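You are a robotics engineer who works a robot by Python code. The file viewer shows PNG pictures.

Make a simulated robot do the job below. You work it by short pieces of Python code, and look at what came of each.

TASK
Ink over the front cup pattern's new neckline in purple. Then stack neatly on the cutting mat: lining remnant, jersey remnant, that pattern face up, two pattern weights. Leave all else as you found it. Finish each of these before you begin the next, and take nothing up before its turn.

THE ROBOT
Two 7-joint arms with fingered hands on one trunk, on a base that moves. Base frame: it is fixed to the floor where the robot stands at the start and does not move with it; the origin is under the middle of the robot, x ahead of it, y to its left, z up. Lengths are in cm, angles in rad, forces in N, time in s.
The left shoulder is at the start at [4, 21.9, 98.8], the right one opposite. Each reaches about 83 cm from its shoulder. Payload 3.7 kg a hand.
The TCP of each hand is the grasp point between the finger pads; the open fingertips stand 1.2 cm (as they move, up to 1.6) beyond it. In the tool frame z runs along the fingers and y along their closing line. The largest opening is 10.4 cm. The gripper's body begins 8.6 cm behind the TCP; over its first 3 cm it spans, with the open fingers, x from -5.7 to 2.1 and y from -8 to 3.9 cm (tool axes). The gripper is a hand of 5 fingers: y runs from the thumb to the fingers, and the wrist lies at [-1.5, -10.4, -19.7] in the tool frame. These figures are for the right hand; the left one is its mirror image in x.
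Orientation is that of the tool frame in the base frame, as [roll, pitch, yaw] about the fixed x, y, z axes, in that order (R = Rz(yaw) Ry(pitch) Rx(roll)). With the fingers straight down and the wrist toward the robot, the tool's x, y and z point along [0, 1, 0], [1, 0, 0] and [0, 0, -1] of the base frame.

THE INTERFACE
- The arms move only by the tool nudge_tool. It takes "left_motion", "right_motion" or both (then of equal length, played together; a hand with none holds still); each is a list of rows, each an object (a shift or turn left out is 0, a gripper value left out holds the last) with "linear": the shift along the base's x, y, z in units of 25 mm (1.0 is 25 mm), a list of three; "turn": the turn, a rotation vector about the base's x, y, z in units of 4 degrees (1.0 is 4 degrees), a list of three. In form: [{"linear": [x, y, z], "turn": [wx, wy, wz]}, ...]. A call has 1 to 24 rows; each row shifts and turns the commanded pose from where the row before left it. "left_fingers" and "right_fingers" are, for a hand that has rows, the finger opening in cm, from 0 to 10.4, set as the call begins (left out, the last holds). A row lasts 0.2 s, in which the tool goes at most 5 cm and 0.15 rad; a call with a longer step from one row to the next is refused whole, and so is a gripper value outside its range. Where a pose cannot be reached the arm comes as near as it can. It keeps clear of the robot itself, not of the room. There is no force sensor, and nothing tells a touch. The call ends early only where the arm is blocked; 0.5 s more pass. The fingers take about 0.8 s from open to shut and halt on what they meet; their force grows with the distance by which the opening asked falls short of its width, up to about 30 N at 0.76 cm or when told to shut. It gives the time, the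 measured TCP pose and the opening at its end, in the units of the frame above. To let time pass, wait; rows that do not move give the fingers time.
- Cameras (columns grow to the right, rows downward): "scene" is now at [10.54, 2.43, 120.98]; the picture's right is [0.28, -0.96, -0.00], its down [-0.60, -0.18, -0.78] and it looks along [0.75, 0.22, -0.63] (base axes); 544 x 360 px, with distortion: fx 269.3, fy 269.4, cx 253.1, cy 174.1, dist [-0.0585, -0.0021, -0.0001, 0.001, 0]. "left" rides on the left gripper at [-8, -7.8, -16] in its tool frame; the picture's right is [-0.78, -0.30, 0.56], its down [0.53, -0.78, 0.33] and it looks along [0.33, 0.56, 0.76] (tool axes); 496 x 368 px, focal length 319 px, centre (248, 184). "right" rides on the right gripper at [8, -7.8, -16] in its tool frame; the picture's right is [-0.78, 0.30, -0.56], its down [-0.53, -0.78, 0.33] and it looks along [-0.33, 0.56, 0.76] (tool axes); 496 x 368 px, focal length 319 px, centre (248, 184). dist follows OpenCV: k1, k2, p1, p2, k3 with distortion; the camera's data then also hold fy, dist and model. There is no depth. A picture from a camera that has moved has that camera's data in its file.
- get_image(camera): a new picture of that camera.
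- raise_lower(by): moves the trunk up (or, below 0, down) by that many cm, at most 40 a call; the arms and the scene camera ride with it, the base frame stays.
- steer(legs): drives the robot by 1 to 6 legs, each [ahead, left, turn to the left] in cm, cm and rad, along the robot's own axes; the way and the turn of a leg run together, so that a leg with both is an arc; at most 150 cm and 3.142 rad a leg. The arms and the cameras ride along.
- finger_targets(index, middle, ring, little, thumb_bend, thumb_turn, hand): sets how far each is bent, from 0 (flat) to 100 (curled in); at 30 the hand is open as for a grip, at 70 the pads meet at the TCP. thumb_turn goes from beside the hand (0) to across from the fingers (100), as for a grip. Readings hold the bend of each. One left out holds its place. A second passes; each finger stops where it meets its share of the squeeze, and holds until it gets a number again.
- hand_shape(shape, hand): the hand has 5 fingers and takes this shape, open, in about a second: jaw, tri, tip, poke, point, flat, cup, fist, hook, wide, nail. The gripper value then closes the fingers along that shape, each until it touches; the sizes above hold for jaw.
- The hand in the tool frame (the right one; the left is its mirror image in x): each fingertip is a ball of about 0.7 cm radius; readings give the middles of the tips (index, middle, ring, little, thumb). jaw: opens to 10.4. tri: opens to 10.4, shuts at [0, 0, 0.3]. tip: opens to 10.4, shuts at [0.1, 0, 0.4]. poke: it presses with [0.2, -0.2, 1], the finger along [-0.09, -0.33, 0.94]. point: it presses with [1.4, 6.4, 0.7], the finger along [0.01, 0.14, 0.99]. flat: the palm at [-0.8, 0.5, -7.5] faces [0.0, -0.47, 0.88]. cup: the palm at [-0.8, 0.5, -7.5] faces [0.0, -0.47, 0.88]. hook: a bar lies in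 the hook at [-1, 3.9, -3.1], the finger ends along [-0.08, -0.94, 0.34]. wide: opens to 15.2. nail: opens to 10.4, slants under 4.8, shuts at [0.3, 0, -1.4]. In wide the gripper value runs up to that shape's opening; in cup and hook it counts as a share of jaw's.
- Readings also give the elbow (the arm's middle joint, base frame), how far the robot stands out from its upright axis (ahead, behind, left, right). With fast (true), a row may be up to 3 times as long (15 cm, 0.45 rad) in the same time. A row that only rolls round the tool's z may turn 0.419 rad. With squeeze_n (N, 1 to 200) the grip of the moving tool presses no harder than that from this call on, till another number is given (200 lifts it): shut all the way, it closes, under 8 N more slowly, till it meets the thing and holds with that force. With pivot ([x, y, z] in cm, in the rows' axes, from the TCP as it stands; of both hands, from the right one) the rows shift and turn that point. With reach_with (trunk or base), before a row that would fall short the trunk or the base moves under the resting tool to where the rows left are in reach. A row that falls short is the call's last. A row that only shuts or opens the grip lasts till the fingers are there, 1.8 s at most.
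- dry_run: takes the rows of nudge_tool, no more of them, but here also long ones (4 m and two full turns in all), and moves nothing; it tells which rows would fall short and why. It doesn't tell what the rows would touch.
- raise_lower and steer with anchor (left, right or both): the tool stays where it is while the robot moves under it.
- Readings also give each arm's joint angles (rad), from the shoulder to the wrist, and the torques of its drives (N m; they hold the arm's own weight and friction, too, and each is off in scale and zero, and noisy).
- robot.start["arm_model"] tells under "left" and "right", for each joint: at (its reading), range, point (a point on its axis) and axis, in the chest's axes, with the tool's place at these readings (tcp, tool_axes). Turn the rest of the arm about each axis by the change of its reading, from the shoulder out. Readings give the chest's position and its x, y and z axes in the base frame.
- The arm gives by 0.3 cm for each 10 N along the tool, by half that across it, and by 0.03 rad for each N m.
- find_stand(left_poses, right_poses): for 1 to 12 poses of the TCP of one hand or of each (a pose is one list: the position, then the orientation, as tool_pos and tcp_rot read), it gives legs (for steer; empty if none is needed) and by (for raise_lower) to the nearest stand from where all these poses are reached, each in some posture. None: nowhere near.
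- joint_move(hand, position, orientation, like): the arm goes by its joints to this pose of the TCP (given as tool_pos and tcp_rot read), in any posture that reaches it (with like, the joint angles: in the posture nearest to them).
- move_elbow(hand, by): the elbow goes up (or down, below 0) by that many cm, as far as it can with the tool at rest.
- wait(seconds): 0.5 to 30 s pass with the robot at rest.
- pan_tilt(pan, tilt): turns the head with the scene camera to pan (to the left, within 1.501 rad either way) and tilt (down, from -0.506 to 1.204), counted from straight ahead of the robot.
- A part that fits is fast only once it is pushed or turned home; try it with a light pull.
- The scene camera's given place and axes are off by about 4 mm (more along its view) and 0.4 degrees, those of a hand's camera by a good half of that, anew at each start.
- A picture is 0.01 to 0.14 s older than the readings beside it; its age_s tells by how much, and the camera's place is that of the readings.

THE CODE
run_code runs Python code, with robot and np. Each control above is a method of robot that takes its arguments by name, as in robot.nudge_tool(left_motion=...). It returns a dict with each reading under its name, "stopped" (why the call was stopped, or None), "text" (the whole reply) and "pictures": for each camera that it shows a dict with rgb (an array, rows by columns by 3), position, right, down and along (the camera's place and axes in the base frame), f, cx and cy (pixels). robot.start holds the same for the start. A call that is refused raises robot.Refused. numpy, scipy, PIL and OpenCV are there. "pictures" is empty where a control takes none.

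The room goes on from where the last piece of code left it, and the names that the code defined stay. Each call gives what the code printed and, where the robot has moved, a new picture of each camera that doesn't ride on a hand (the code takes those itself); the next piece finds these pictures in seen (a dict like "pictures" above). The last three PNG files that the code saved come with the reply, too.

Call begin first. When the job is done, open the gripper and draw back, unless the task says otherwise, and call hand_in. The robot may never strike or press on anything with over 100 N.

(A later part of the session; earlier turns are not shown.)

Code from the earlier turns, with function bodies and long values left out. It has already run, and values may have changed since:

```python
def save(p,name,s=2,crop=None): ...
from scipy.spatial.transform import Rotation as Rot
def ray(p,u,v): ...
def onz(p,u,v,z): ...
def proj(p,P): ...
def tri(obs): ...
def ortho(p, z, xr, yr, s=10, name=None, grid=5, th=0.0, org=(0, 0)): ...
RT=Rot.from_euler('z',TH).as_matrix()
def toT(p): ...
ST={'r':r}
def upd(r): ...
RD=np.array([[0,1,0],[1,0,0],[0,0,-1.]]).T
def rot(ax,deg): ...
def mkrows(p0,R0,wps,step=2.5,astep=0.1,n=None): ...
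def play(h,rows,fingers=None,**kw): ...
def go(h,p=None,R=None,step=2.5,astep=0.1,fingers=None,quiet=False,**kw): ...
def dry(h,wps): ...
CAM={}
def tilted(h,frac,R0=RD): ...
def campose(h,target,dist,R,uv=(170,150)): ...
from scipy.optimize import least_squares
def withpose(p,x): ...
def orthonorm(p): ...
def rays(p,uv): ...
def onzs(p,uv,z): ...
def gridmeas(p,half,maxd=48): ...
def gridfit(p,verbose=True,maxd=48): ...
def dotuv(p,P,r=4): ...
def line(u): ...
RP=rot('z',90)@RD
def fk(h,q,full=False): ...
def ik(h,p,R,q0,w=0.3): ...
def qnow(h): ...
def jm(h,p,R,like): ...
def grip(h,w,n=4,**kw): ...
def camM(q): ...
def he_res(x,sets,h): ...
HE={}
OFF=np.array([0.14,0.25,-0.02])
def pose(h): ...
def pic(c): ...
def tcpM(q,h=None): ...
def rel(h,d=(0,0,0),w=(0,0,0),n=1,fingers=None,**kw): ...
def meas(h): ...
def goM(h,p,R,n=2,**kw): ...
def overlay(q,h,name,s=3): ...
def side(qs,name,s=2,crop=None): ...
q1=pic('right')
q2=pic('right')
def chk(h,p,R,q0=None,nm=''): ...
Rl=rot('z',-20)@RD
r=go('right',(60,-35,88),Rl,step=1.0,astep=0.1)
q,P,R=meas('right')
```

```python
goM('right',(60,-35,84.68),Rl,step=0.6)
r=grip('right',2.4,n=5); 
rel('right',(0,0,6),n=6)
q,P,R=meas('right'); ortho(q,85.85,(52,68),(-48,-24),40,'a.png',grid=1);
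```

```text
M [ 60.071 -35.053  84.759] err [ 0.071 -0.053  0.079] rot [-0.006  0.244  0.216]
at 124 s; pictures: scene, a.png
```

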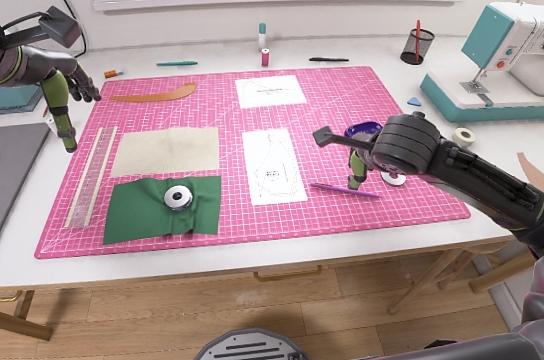

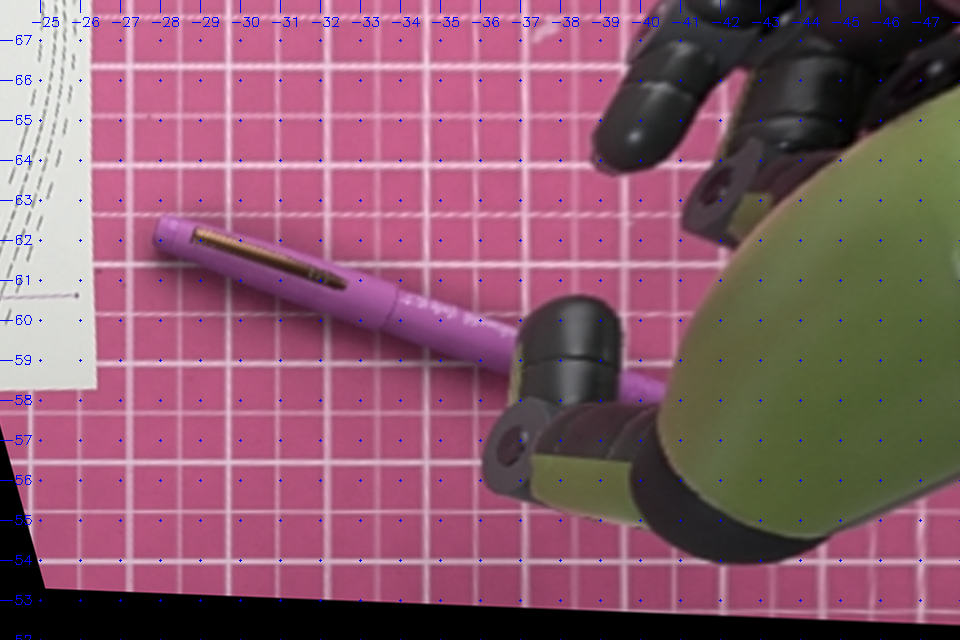

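```python
go('right',(62,-45,100),rot('z',20)@RD); go('right',(60,-58,102),rot('z',45)@RD)
upd(robot.hand_shape(shape='nail',hand='left')); grip('left',2.3,n=5)
SETL=[]
for p,R in [((66,0,98),RD),((70,-2,95),rot('z',-45)@RD),((70,-10,94),rot('z',-90)@RD),((70,-15,94),rot('x',-20)@rot('z',-90)@RD),((68,-18,95),rot('x',-25)@rot('z',-20)@RD),((66,-24,93),rot('y',-15)@rot('z',-40)@RD),((61,-29,92),rot('z',-20)@RD)]:
    go('left',p,R); upd(robot.wait(seconds=0.5)); SETL.append(gridfit(pic('left')))
def f(x): 
    return np.r_[he_res(x,[SETL],'left'),x[6:9]*1.0,x[9]*50]
s=least_squares(f,np.zeros(10)); print(s.x,np.degrees(s.x[3:6])); print(s.fun[:-4].reshape(-1,6))
U,_,Vt=np.linalg.svd(CAM['left'][1]); HE['left']=(CAM['left'][0]+s.x[:3],Rot.from_rotvec(s.x[3:6]).as_matrix()@U@Vt)
q,P,R=meas('left'); ortho(q,85.85,(52,68),(-48,-24),40,'a.png',grid=1); overlay(q,'left','b.png',2); print(ST['r']['left_joint angles'])
```

```text
right at [ 62.009 -45.158 100.03 ] err [ 0.009 -0.158  0.03 ] ang 0.58 w 2.34
right at [ 60.063 -57.903 101.86 ] err [ 0.063  0.097 -0.14 ] ang 0.13 w 2.34
left at [65.891  0.165 98.08 ] err [-0.109  0.165  0.08 ] ang 0.28 w 2.31
n 269 inl 268 med 0.0024 dp [-0.141 -0.068  0.342] dr deg [-0.033 -0.123  0.467]
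left at [70.309 -1.957 94.93 ] err [ 0.309  0.043 -0.07 ] ang 0.4 w 2.31
n 226 inl 226 med 0.0028 dp [-0.036  0.08   0.192] dr deg [-0.105 -0.033  0.3  ]
left at [ 69.857 -10.15   94.05 ] err [-0.143 -0.15   0.05 ] ang 0.47 w 2.31
n 326 inl 326 med 0.0025 dp [0.011 0.033 0.304] dr deg [-0.032 -0.021  0.312]
left at [ 69.94  -14.944  94.12 ] err [-0.06   0.056  0.12 ] ang 0.47 w 2.31
n 311 inl 311 med 0.002 dp [0.103 0.036 0.301] dr deg [0.001 0.137 0.348]
left at [ 68.187 -18.23   95.16 ] err [ 0.187 -0.23   0.16 ] ang 0.11 w 2.31
n 318 inl 318 med 0.0017 dp [-0.06   0.123  0.271] dr deg [0.011 0.084 0.29 ]
left at [ 65.874 -23.812  92.72 ] err [-0.126  0.188 -0.28 ] ang 0.41 w 2.31
n 353 inl 353 med 0.0033 dp [-0.123 -0.025  0.315] dr deg [-0.025 -0.09   0.201]
left at [ 61.031 -29.024  92.03 ] err [ 0.031 -0.024  0.03 ] ang 0.16 w 2.31
n 378 inl 378 med 0.0029 dp [-0.005 -0.093  0.33 ] dr deg [-0.146 -0.125  0.319]
[-0.085 -0.054 -0.325 -0.003 -0.002 -0.007 -0.037  0.001  0.025  0.001] [-0.168 -0.122 -0.379]
[[-0.106 -0.031 -0.087  0.031 -0.038  0.005]
 [ 0.143  0.001 -0.047  0.029  0.011 -0.009]
 [ 0.042 -0.024 -0.017  0.001  0.014 -0.001]
 [-0.071  0.029  0.033 -0.003  0.024  0.023]
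 [ 0.002 -0.061  0.127 -0.004 -0.014 -0.022]
 [ 0.027  0.049  0.047 -0.018  0.011 -0.   ]
 [-0.037  0.013 -0.018  0.014  0.015 -0.003]]
[1.393, -0.145, -1.485, 1.55, 0.761, -1.508, 1.314]
at 151 s; pictures: scene, a.png, b.png
```

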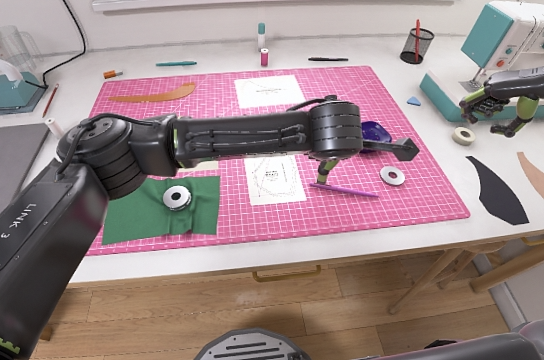

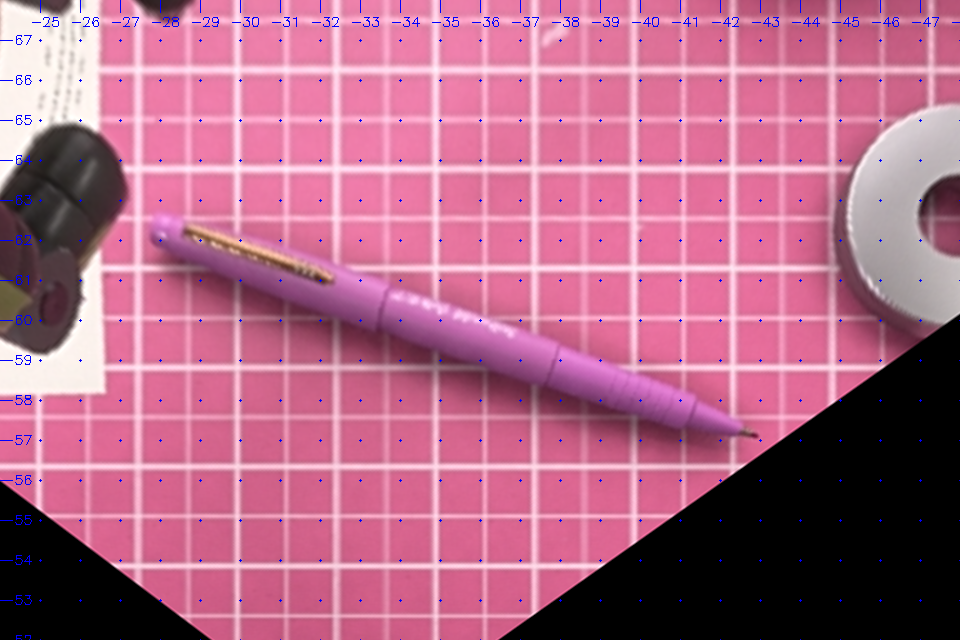

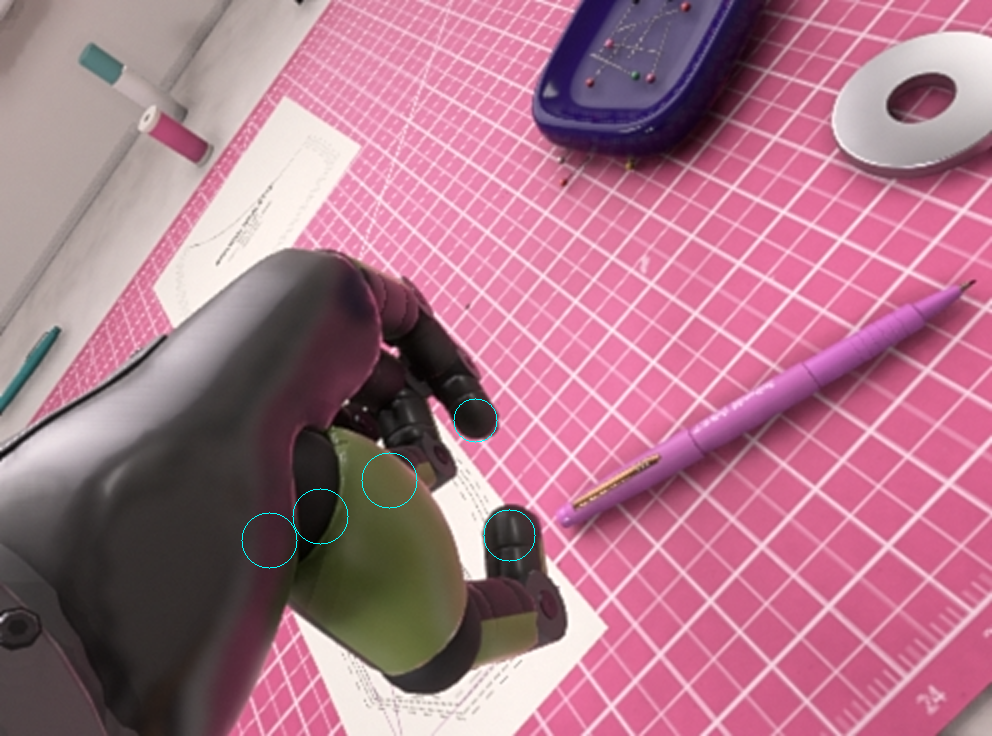

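```python
def touchdown(h,z0,steps,th=0.15,show=True):
    z=z0
    for dz in steps:
        r=rel(h,(0,0,-dz),n=2); z-=dz; q,P,R=meas(h)
        if show: print(round(z,2),P,r[h+'_joint torques'])
        if P[2]-z>th: break
    return q,P,R
Rl=rot('z',-18.9)@RD
tg=np.array([60.81,-32.1,0])+0.3*Rl[:,0]
goM('left',tg+[0,0,88],Rl,step=1.5)
goM('left',tg+[0,0,85.3],Rl,step=0.8)
q,P,R=touchdown('left',85.3,(0.3,0.25,0.15,0.12,0.08))
overlay(q,'left','b.png',2)
```

```text
M [ 60.789 -31.785  88.053] err [-0.118  0.031  0.053] rot [ 0.13  -0.415 -0.188]
M [ 60.941 -31.883  85.266] err [ 0.034 -0.067 -0.034] rot [-0.274  0.207 -0.182]
85.0 [ 60.952 -31.871  85.051] [13.76, -2.77, 6.38, 1.88, -0.74, 0.19, -0.11]
84.75 [ 60.955 -31.868  84.863] [14.35, -3.16, 6.39, 1.51, -0.72, 0.14, 0.01]
84.6 [ 60.871 -31.852  84.631] [15.04, -2.65, 6.69, 1.59, -0.58, 0.13, -0.1]
84.48 [ 60.941 -31.921  84.591] [13.49, -3.64, 6.14, 1.68, -0.53, 0.17, -0.12]
84.4 [ 60.898 -31.995  84.535] [12.59, -2.72, 5.81, 1.33, -0.31, 0.15, -0.24]
at 156 s; pictures: scene, b.png
```

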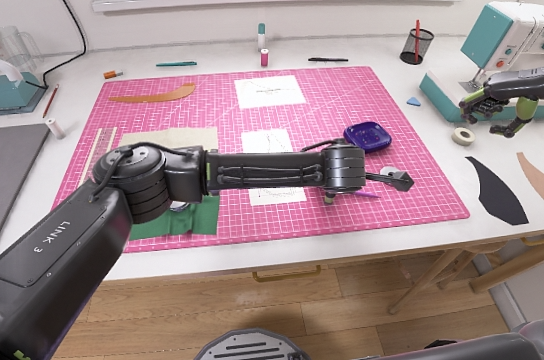

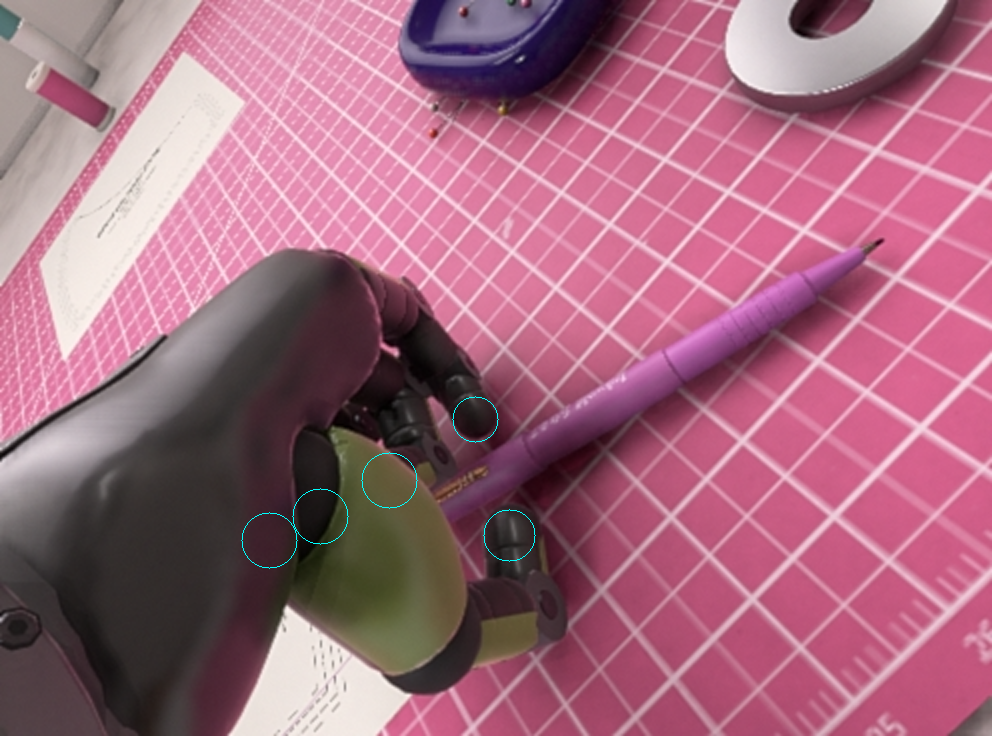

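```python
r=grip('left',0,n=6,squeeze_n=6); print(r['left_grip_width'],r['left_fingertips'])
q1=pic('left')
r=rel('left',(0,0,1.2),n=2); print(r['left_grip_width'],r['left_fingertips'])
q2=pic('left'); side([q1,q2],'a.png')
```

```text
0.87 [[-0.47, 0.97, -1.6], [0.92, -0.38, -5.28], [2.48, -0.69, -6.06], [3.64, -0.84, -6.75], [-0.28, -1.2, -1.59]]
0.64 [[-0.39, 0.91, -1.43], [0.83, -0.26, -5.87], [2.4, -0.58, -6.55], [3.75, -0.54, -7.12], [-0.21, -1.22, -1.48]]
at 160 s; pictures: scene, a.png
```

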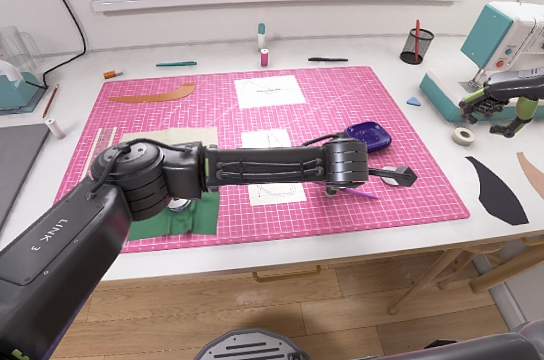

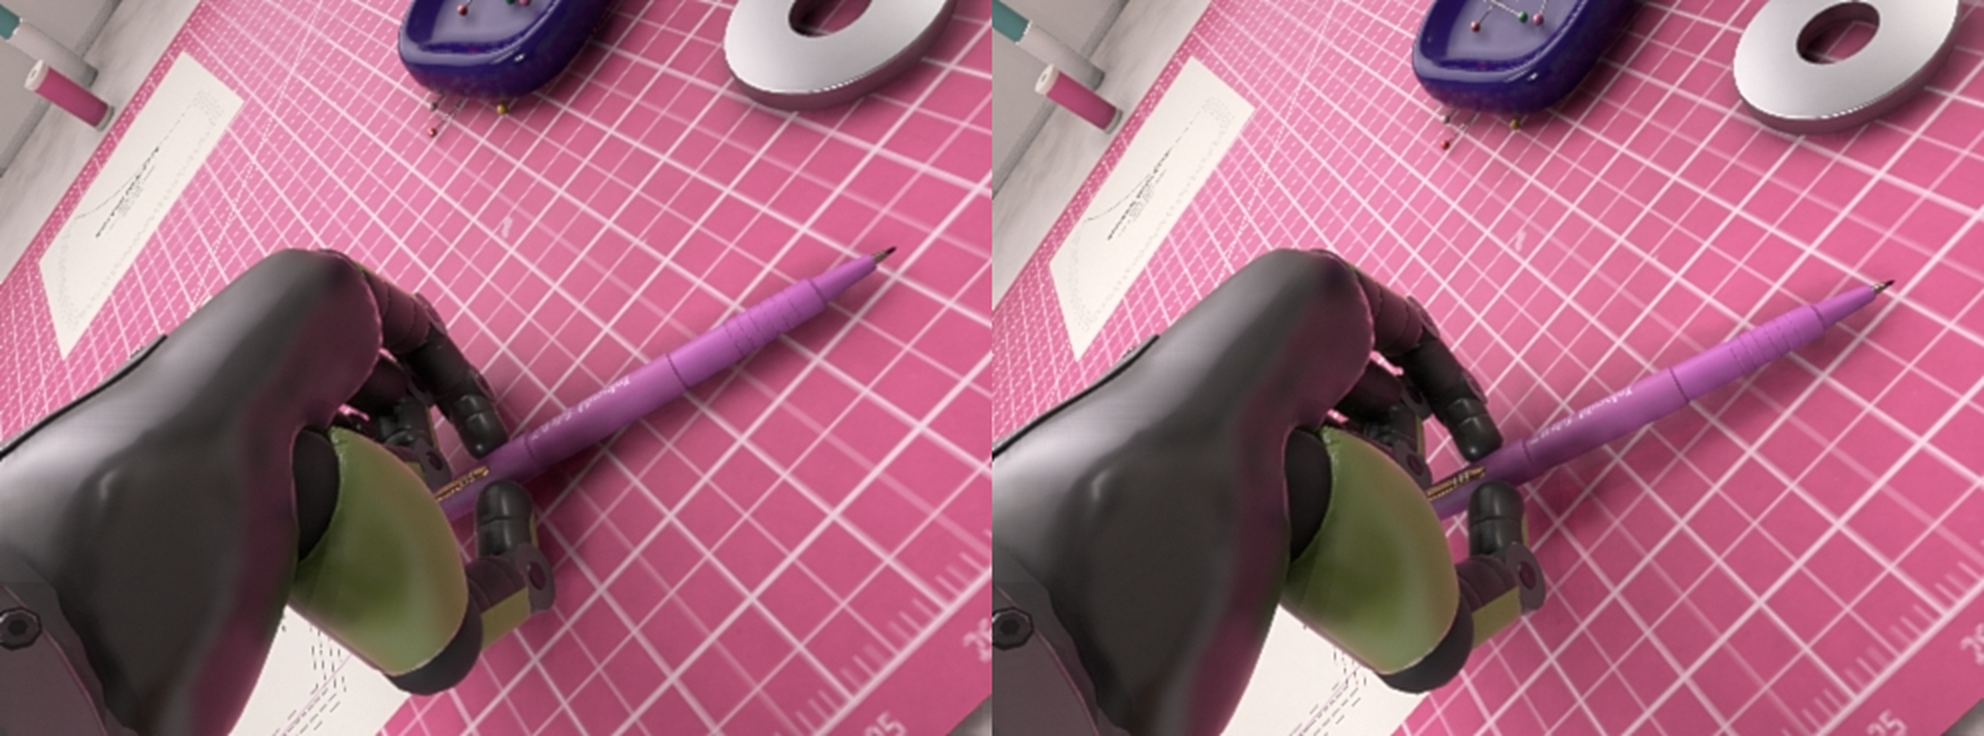

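```python
r=grip('left',0,n=3,squeeze_n=10); print(r['left_grip_width'])
q1=pic('left')
r=rel('left',(0,0,1.2),n=2); print(r['left_grip_width'],r['left_fingertips'])
q2=pic('left'); side([q1,q2],'a.png')
```

```text
0.62
0.58 [[-0.3, 0.91, -1.29], [0.83, -0.26, -5.87], [2.55, -0.34, -6.47], [3.75, -0.54, -7.12], [-0.32, -1.25, -1.59]]
at 162 s; pictures: scene, a.png
```

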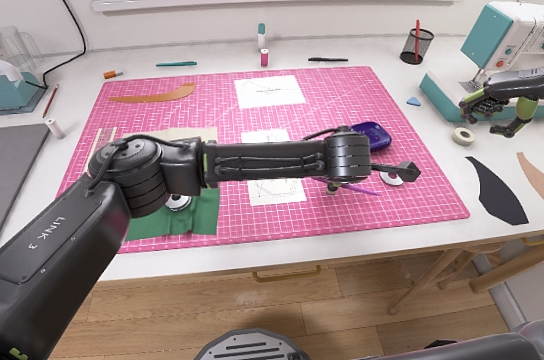

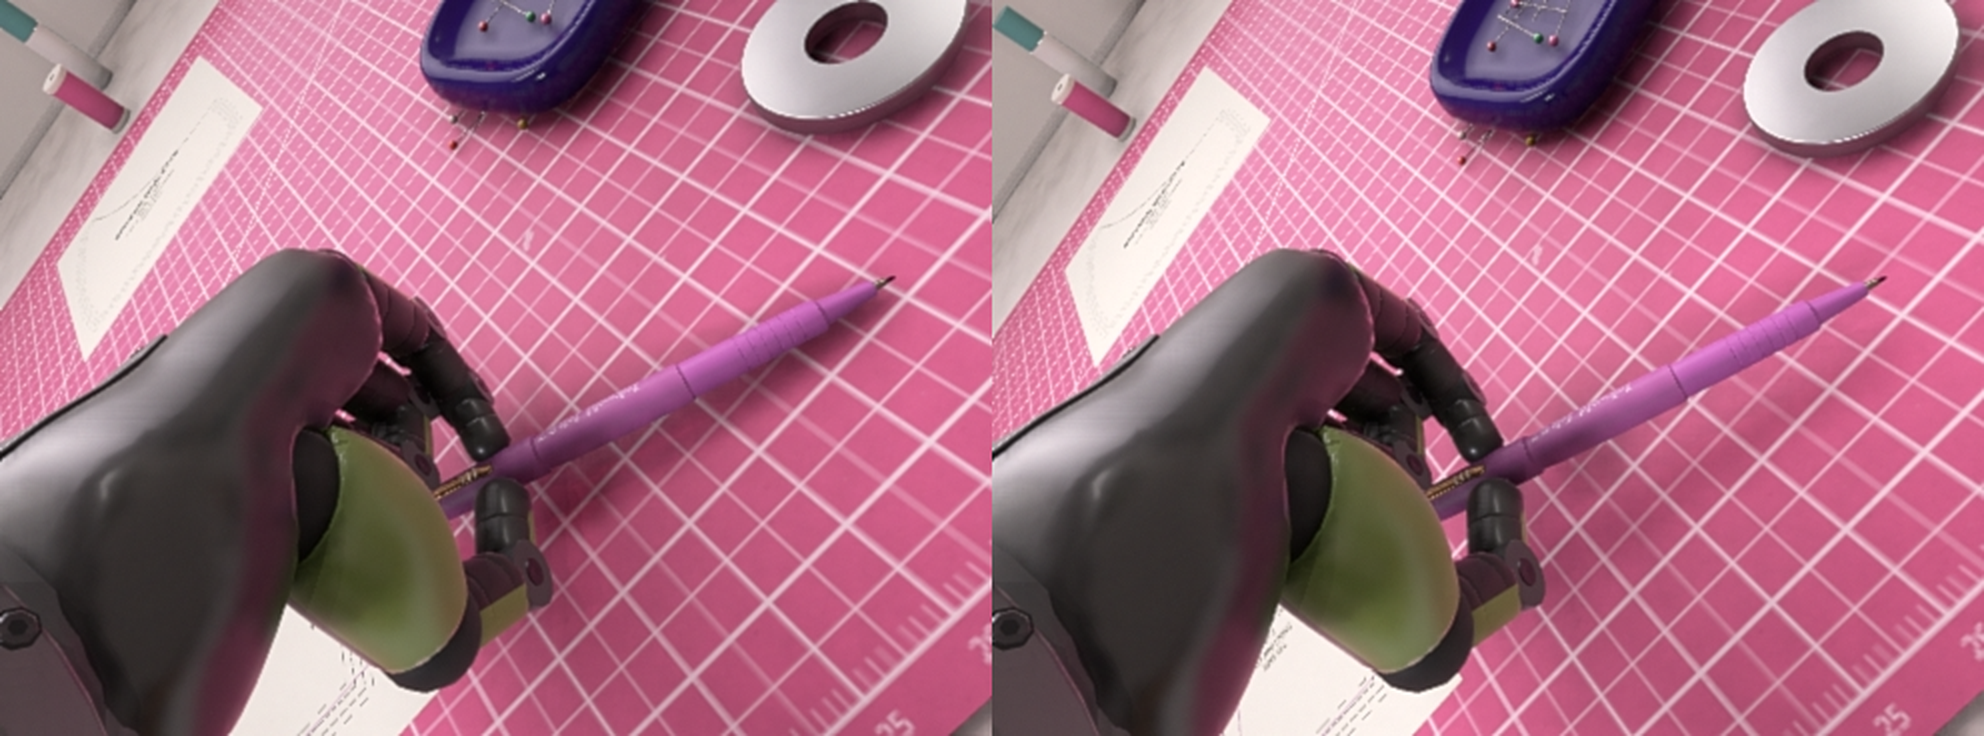

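```python
RLh=rot('x',-25)@rot('z',-90)@RD
rel('left',(0,0,2),n=3)
go('left',(70,-32,89),rot('z',-90)@RD,step=0.8,astep=0.08)
r=go('left',(70,-32,89),RLh,step=0.8,astep=0.08); print(r['left_joint angles'],RT.T@np.array(r['left_elbow']))
upd(robot.hand_shape(shape='tri',hand='right')); grip('right',3.5,n=5,squeeze_n=200)
RRh=rot('x',20)@RP
go('right',(60,-48,98),RRh)
r=go('right',(61,-36,95),RRh,step=1.5); print(r['right_joint angles'],RT.T@np.array(r['right_elbow']))
qL,PL,RL=meas('left'); qR,PR,RR=meas('right'); side([qL,qR],'a.png')
```

```text
left at [ 69.919 -32.219  88.97 ] err [-0.081 -0.219 -0.03 ] ang 0.25 w 0.58
left at [ 69.94  -31.589  89.02 ] err [-0.06   0.411  0.02 ] ang 0.06 w 0.58
[1.258, -0.051, -1.415, 0.887, 2.128, -0.745, -1.094] [ 52.053   8.146 105.34 ]
right at [ 60.171 -47.855  97.97 ] err [ 0.171  0.145 -0.03 ] ang 0.46 w 3.56
right at [ 60.901 -36.176  95.11 ] err [-0.099 -0.176  0.11 ] ang 0.64 w 3.56
[0.731, 1.063, -0.532, 1.611, 2.131, -1.468, -1.182] [ 33.992 -59.16  103.45 ]
at 176 s; pictures: scene, a.png
```

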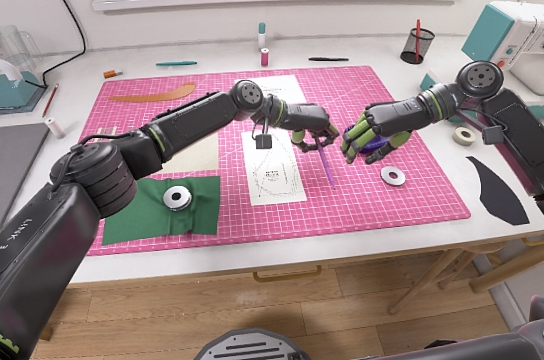

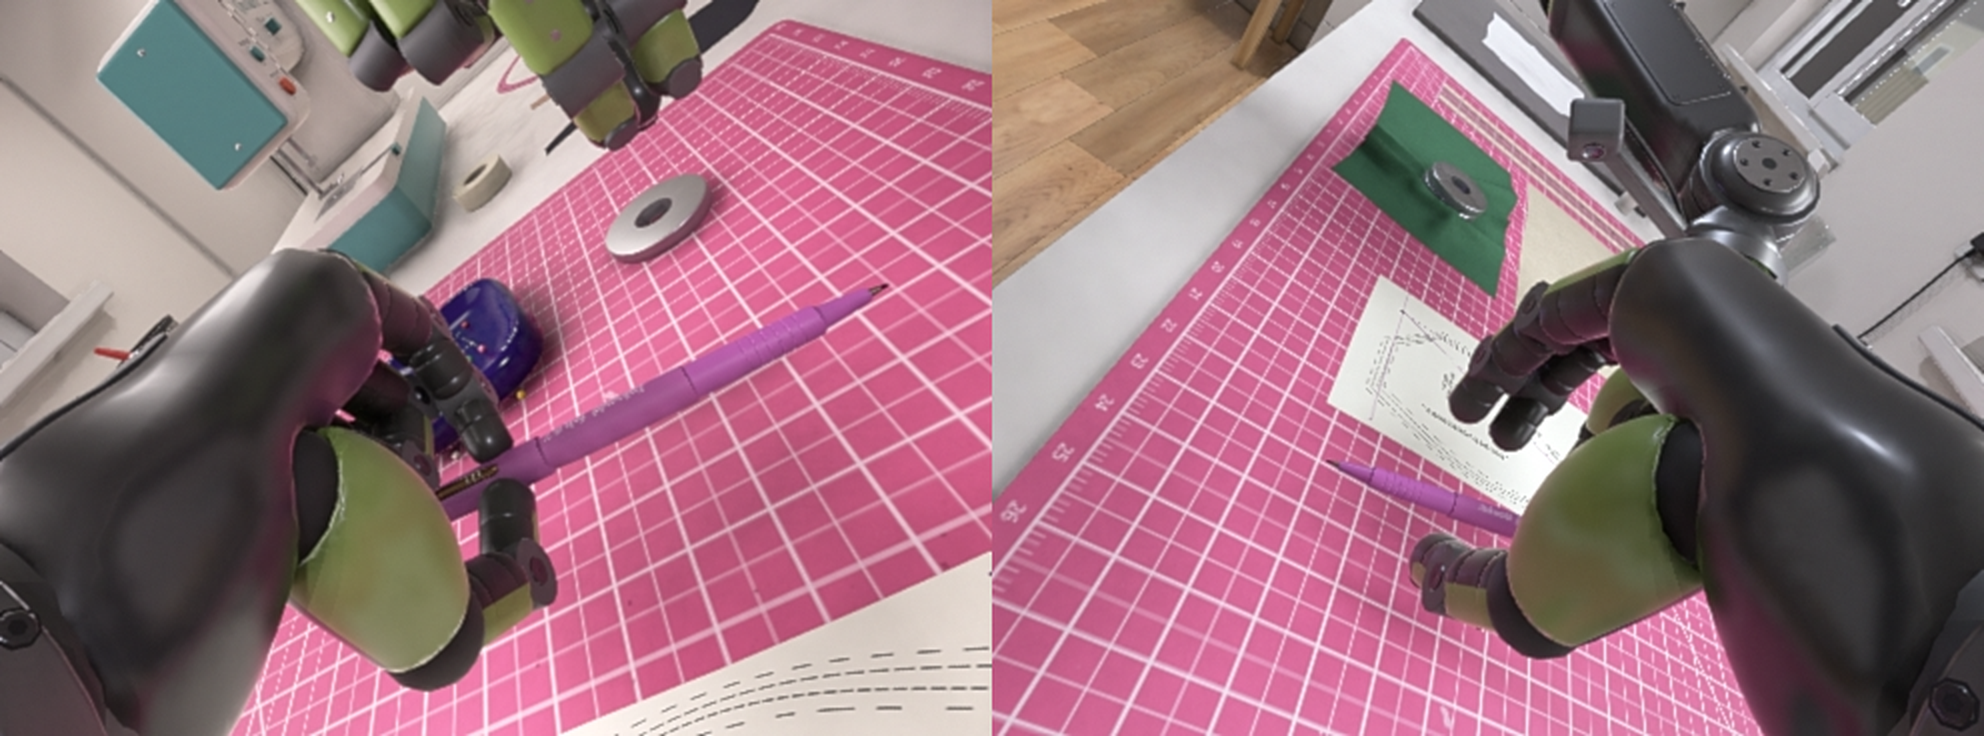

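```python
def px(x,y,s): return ((x+.5)/s-.5,(y+.5)/s-.5)
print(PL,pose('left')[0],PR,pose('right')[0],len(qL['m']),len(qR['m']))
tip,e=tri([(qL,*px(887,285,2)),(qR,*px(334,461,2))]); print(tip,e)
ring,e=tri([(qL,*px(690,385,2)),(qR,*px(465,503,2))]); print(ring,e)
ax=(tip-ring)/np.linalg.norm(tip-ring); print(ax,np.linalg.norm(tip-ring))
print('pinch',PL+RL@[-0.3,-0.15,-1.2], tip-11.5*ax)
```

```text
[ 70.083 -31.751  88.977] [ 69.977 -31.746  88.98 ] [ 60.909 -36.15   95.089] [ 60.901 -36.176  95.11 ] 309 269
[ 58.608 -32.071  88.096] [0.003, 0.003]
[ 64.091 -31.507  89.114] [0.138, 0.138]
[-0.978 -0.101 -0.182] 5.604908903844884
pinch [ 69.784 -31.11   90.002] [ 69.858 -30.913  90.184]
at 176 s; pictures: none, as the robot has not moved
```

```python
pinch=np.array([69.8,-31.1,90.0])
tipL=RL.T@(tip-PL); pinL=RL.T@(pinch-PL)
go('left',(70,-32,89.5),rot('x',-35)@rot('z',-90)@RD,step=0.8,astep=0.06)
qL,PL,RL=meas('left'); tip=PL+RL@tipL; pinch=PL+RL@pinL
ax=(tip-pinch)/np.linalg.norm(tip-pinch); print(tip,ax)
y=np.array([0,np.cos(np.radians(35)),np.sin(np.radians(35))]); y-=ax*(ax@y); y/=np.linalg.norm(y)
Rg=np.stack([ax,y,np.cross(ax,y)],1)@rot('y',8); print(Rg, Rg.T@ax)
G=tip-4.7*ax-0.05*Rg[:,2]
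go('right',G-5*Rg[:,2],Rg,step=1.0,astep=0.08)
qR=goM('right',G-2.5*Rg[:,2],Rg,step=0.8)
qL,PL,RL=meas('left'); side([qL,qR],'a.png'); save(pic('scene'),'b.png',5,(230,60,430,220))
print(ST['r']['right_joint angles'],RT.T@np.array(ST['r']['right_elbow']))
```

```text
left at [ 69.864 -31.984  89.55 ] err [-0.136  0.016  0.05 ] ang 0.3 w 0.58
[ 58.641 -32.587  88.687] [-0.981 -0.119 -0.154]
[[-0.98  -0.185 -0.078]
 [-0.198  0.811  0.55 ]
 [-0.039  0.555 -0.831]] [ 0.99  -0.     0.139]
right at [ 63.746 -34.614  93.53 ] err [ 0.1    0.193 -0.078] ang 0.3 w 3.56
M [ 63.298 -33.563  91.607] err [-0.152 -0.132  0.077] rot [0.132 0.175 0.139]
[0.773, 0.824, -0.574, 1.253, 2.218, -1.676, -1.504] [ 38.647 -54.507 100.07 ]
at 179 s; pictures: scene, a.png, b.png
```

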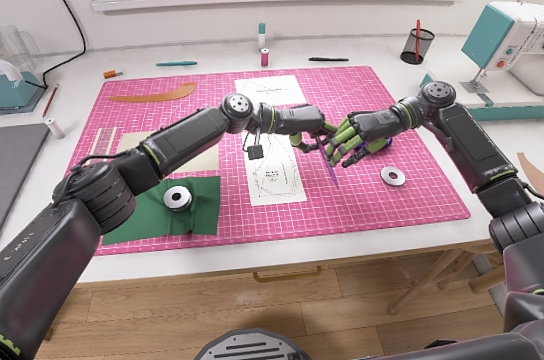

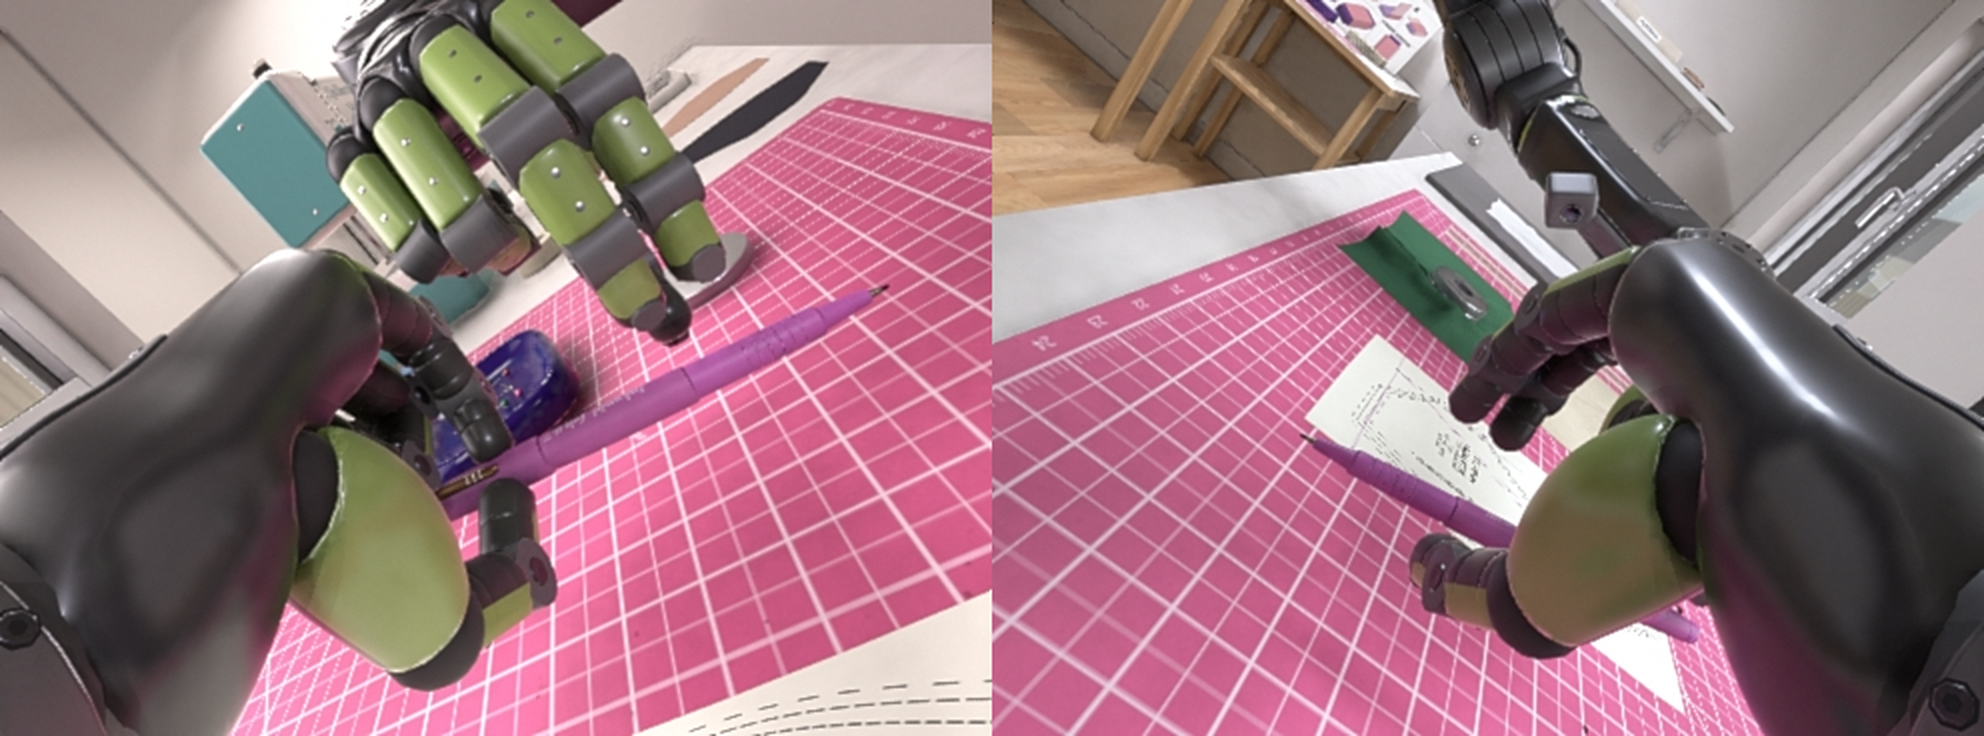

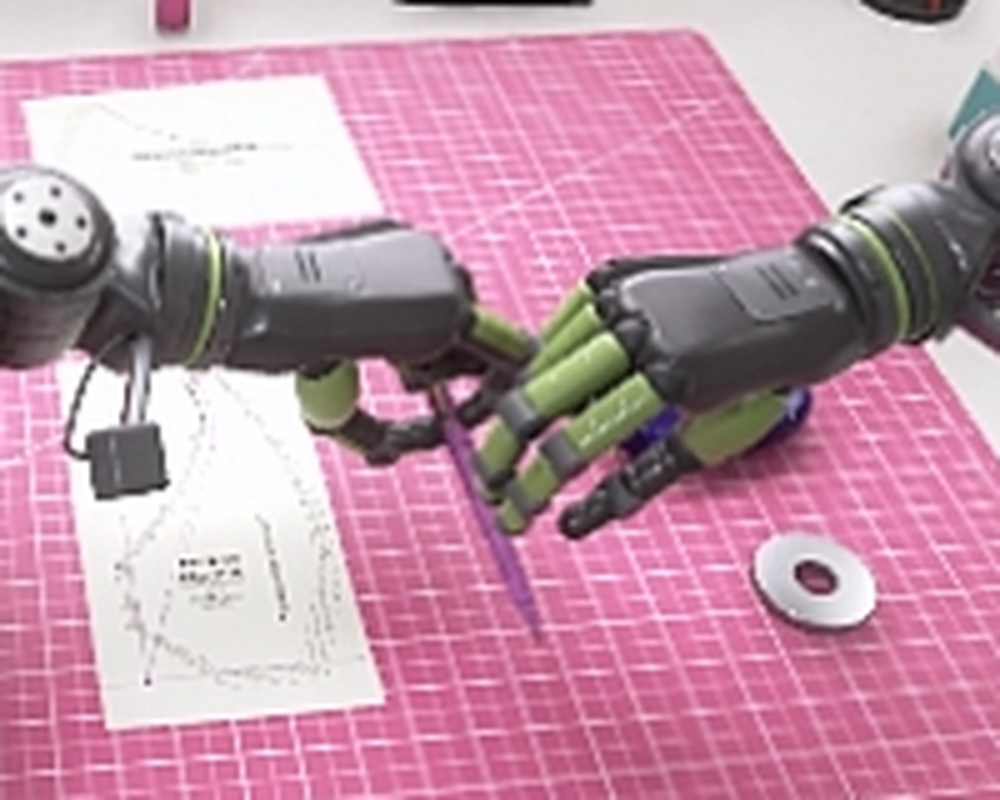

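```python
t2,e=tri([(qL,*px(887,285,2)),(qR,*px(309,434,2))]); print(t2,tip,e)
G2=G+(t2-tip)
qR=goM('right',G2,Rg,step=0.6)
P,R=tcpM(qR); print('pen point in tool',R.T@(t2-4.7*ax-P))
r=grip('right',1.6,n=4); print(r['right_fingertips'])
qL=pic('left'); qR=pic('right'); side([qL,qR],'a.png')
```

```text
[ 58.644 -32.626  88.672] [ 58.641 -32.587  88.687] [0.008, 0.008]
M [ 63.205 -32.097  89.348] err [-0.053 -0.003 -0.089] rot [-0.346 -0.218  0.13 ]
pen point in tool [-0.056  0.041 -0.027]
[[0.88, 1.52, 0.41], [-0.85, 1.51, 0.33], [-2.49, -0.68, -5.6], [-3.61, -0.9, -6.13], [-0.03, -1.59, 0.35]]
at 182 s; pictures: scene, a.png
```

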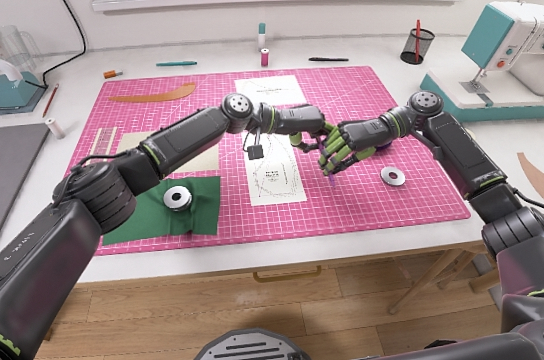

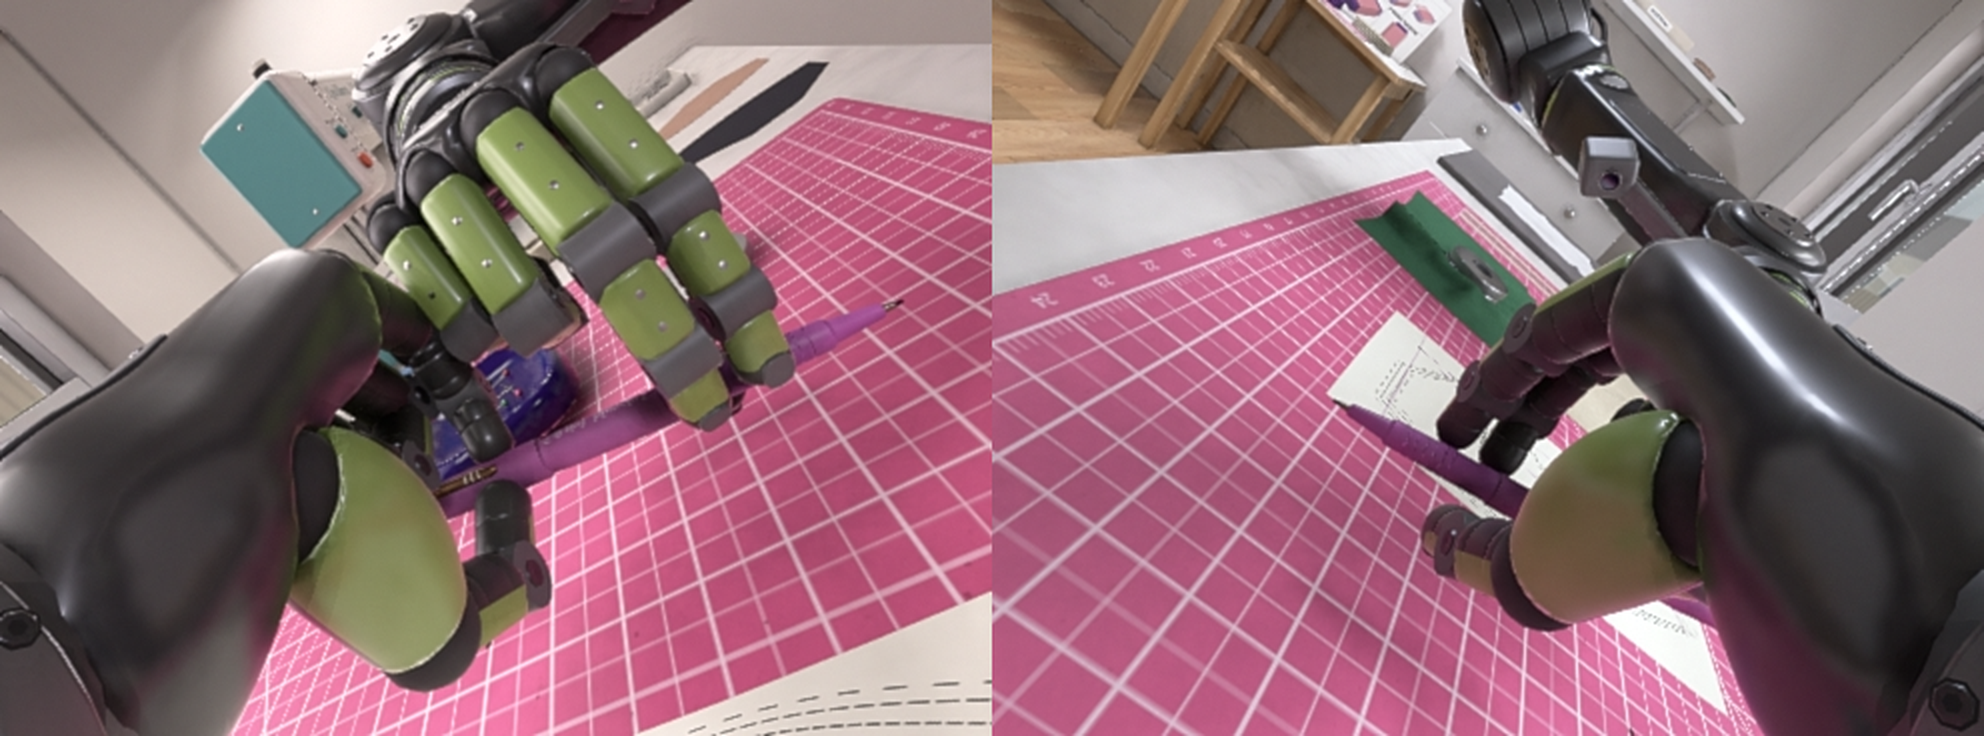

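```python
qL=gridfit(qL); qR=gridfit(qR); P,R=tcpM(qR); PL,RL=tcpM(qL)
t3,e=tri([(qL,*px(904,301,2)),(qR,*px(341,400,2))]); print(t3,e)
pin=PL+RL@pinL; a3=(t3-pin)/np.linalg.norm(t3-pin)
print('tip in tool',R.T@(t3-P),'pen pt',R.T@(t3-4.7*a3-P),'axis',R.T@a3)
```

```text
n 214 inl 213 med 0.0029 dp [ 0.223 -0.105  0.012] dr deg [ 0.099 -0.026  0.025]
n 206 inl 206 med 0.0048 dp [ 0.108 -0.061 -0.121] dr deg [0.136 0.067 0.073]
[ 58.628 -31.961  88.451] [0.01, 0.01]
tip in tool [4.515 0.5   1.144] pen pt [-0.099  0.304  0.273] axis [0.982 0.042 0.185]
at 182 s; pictures: none, as the robot has not moved
```

```python
rel('right',R@np.array([0.3,0.15,0.25]),n=2)
r=grip('right',0,n=6,squeeze_n=12); print(r['right_grip_width'],r['right_fingertips'])
qL=pic('left'); qR=pic('right'); side([qL,qR],'a.png')
```

```text
0.22 [[0.85, 0.88, 0.46], [-0.91, 0.85, 0.4], [-2.53, -0.61, -6.41], [-3.57, -0.7, -6.89], [0.0, -1.04, 0.32]]
at 185 s; pictures: scene, a.png
```

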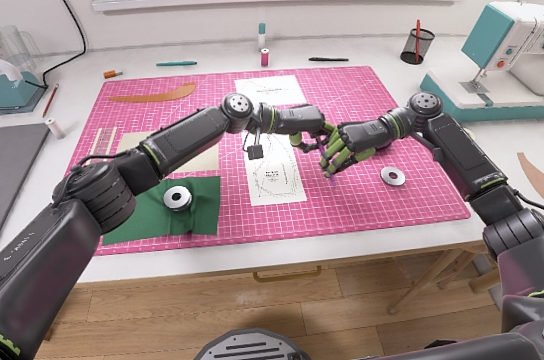

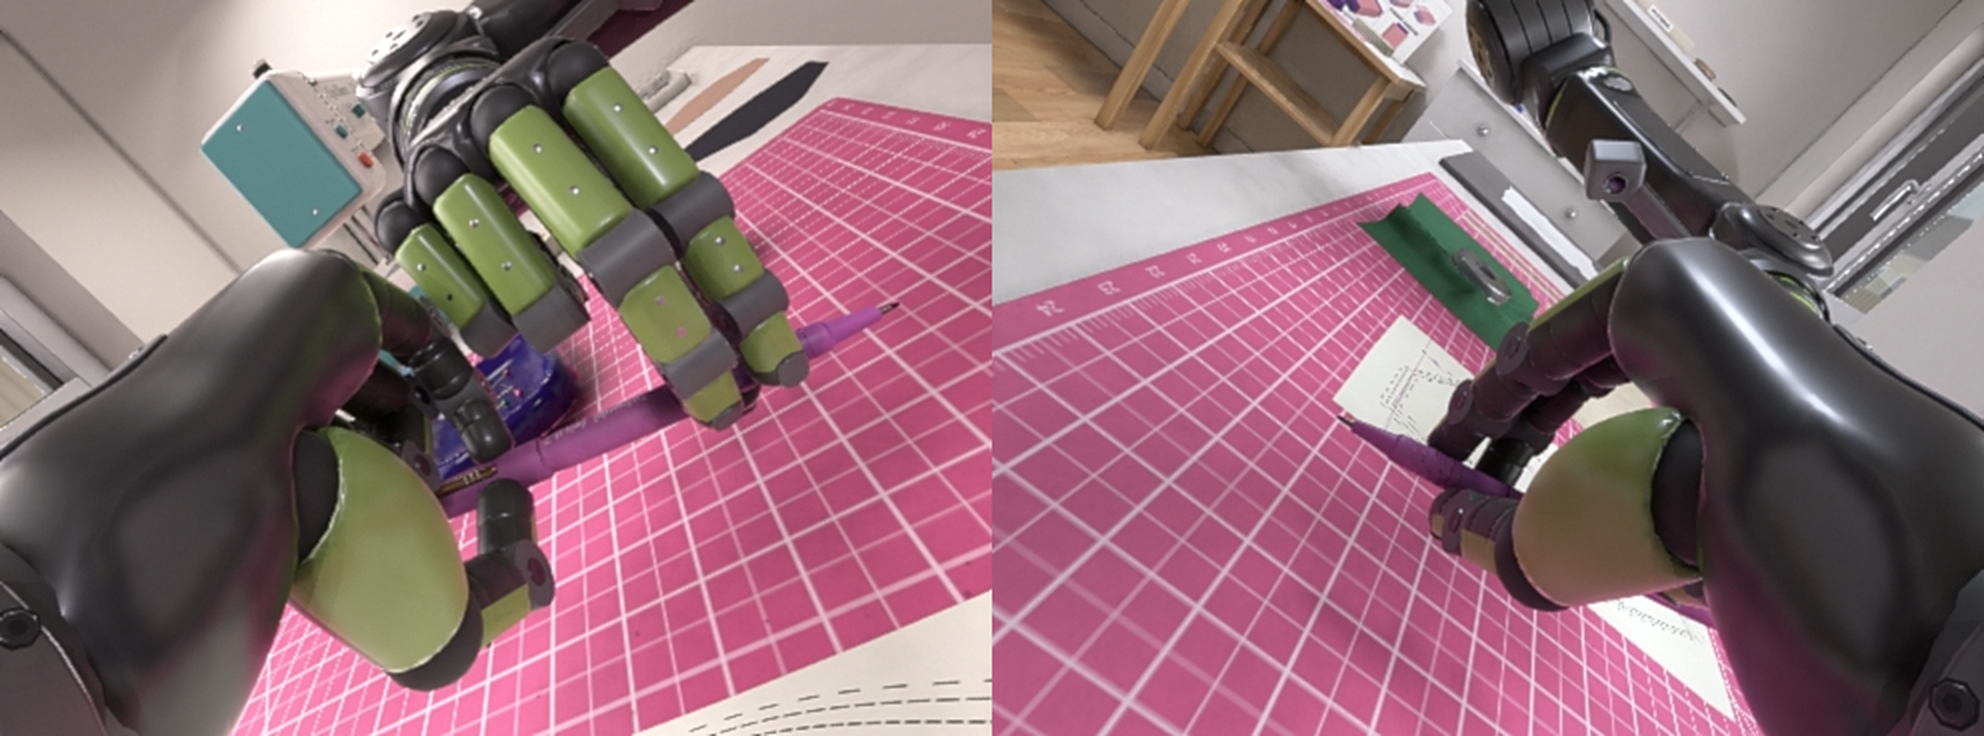

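```python
r=grip('right',0,n=4,squeeze_n=20); print(r['right_grip_width'],r['right_fingertips'])
r=grip('left',1.8,n=4)
PL,RL=pose('left')
rel('left',-1.0*a3,n=2)
rel('left',-1.0*a3-3*RL[:,2],n=4)
rel('left',(0,5,2),n=4)
r=grip('right',0,n=3); print(r['right_grip_width'],r['right_fingertips'])
qL=pic('left'); qR=pic('right'); side([qL,qR],'a.png')
```

```text
0.2 [[0.84, 0.77, 0.37], [-0.91, 0.85, 0.4], [-2.54, -0.4, -6.48], [-3.71, -0.6, -7.0], [-0.02, -1.0, 0.33]]
0.16 [[0.85, 0.92, 0.47], [-0.98, 0.75, 0.29], [-2.54, -0.4, -6.48], [-3.71, -0.6, -7.0], [-0.1, -0.87, 0.27]]
at 191 s; pictures: scene, a.png
```

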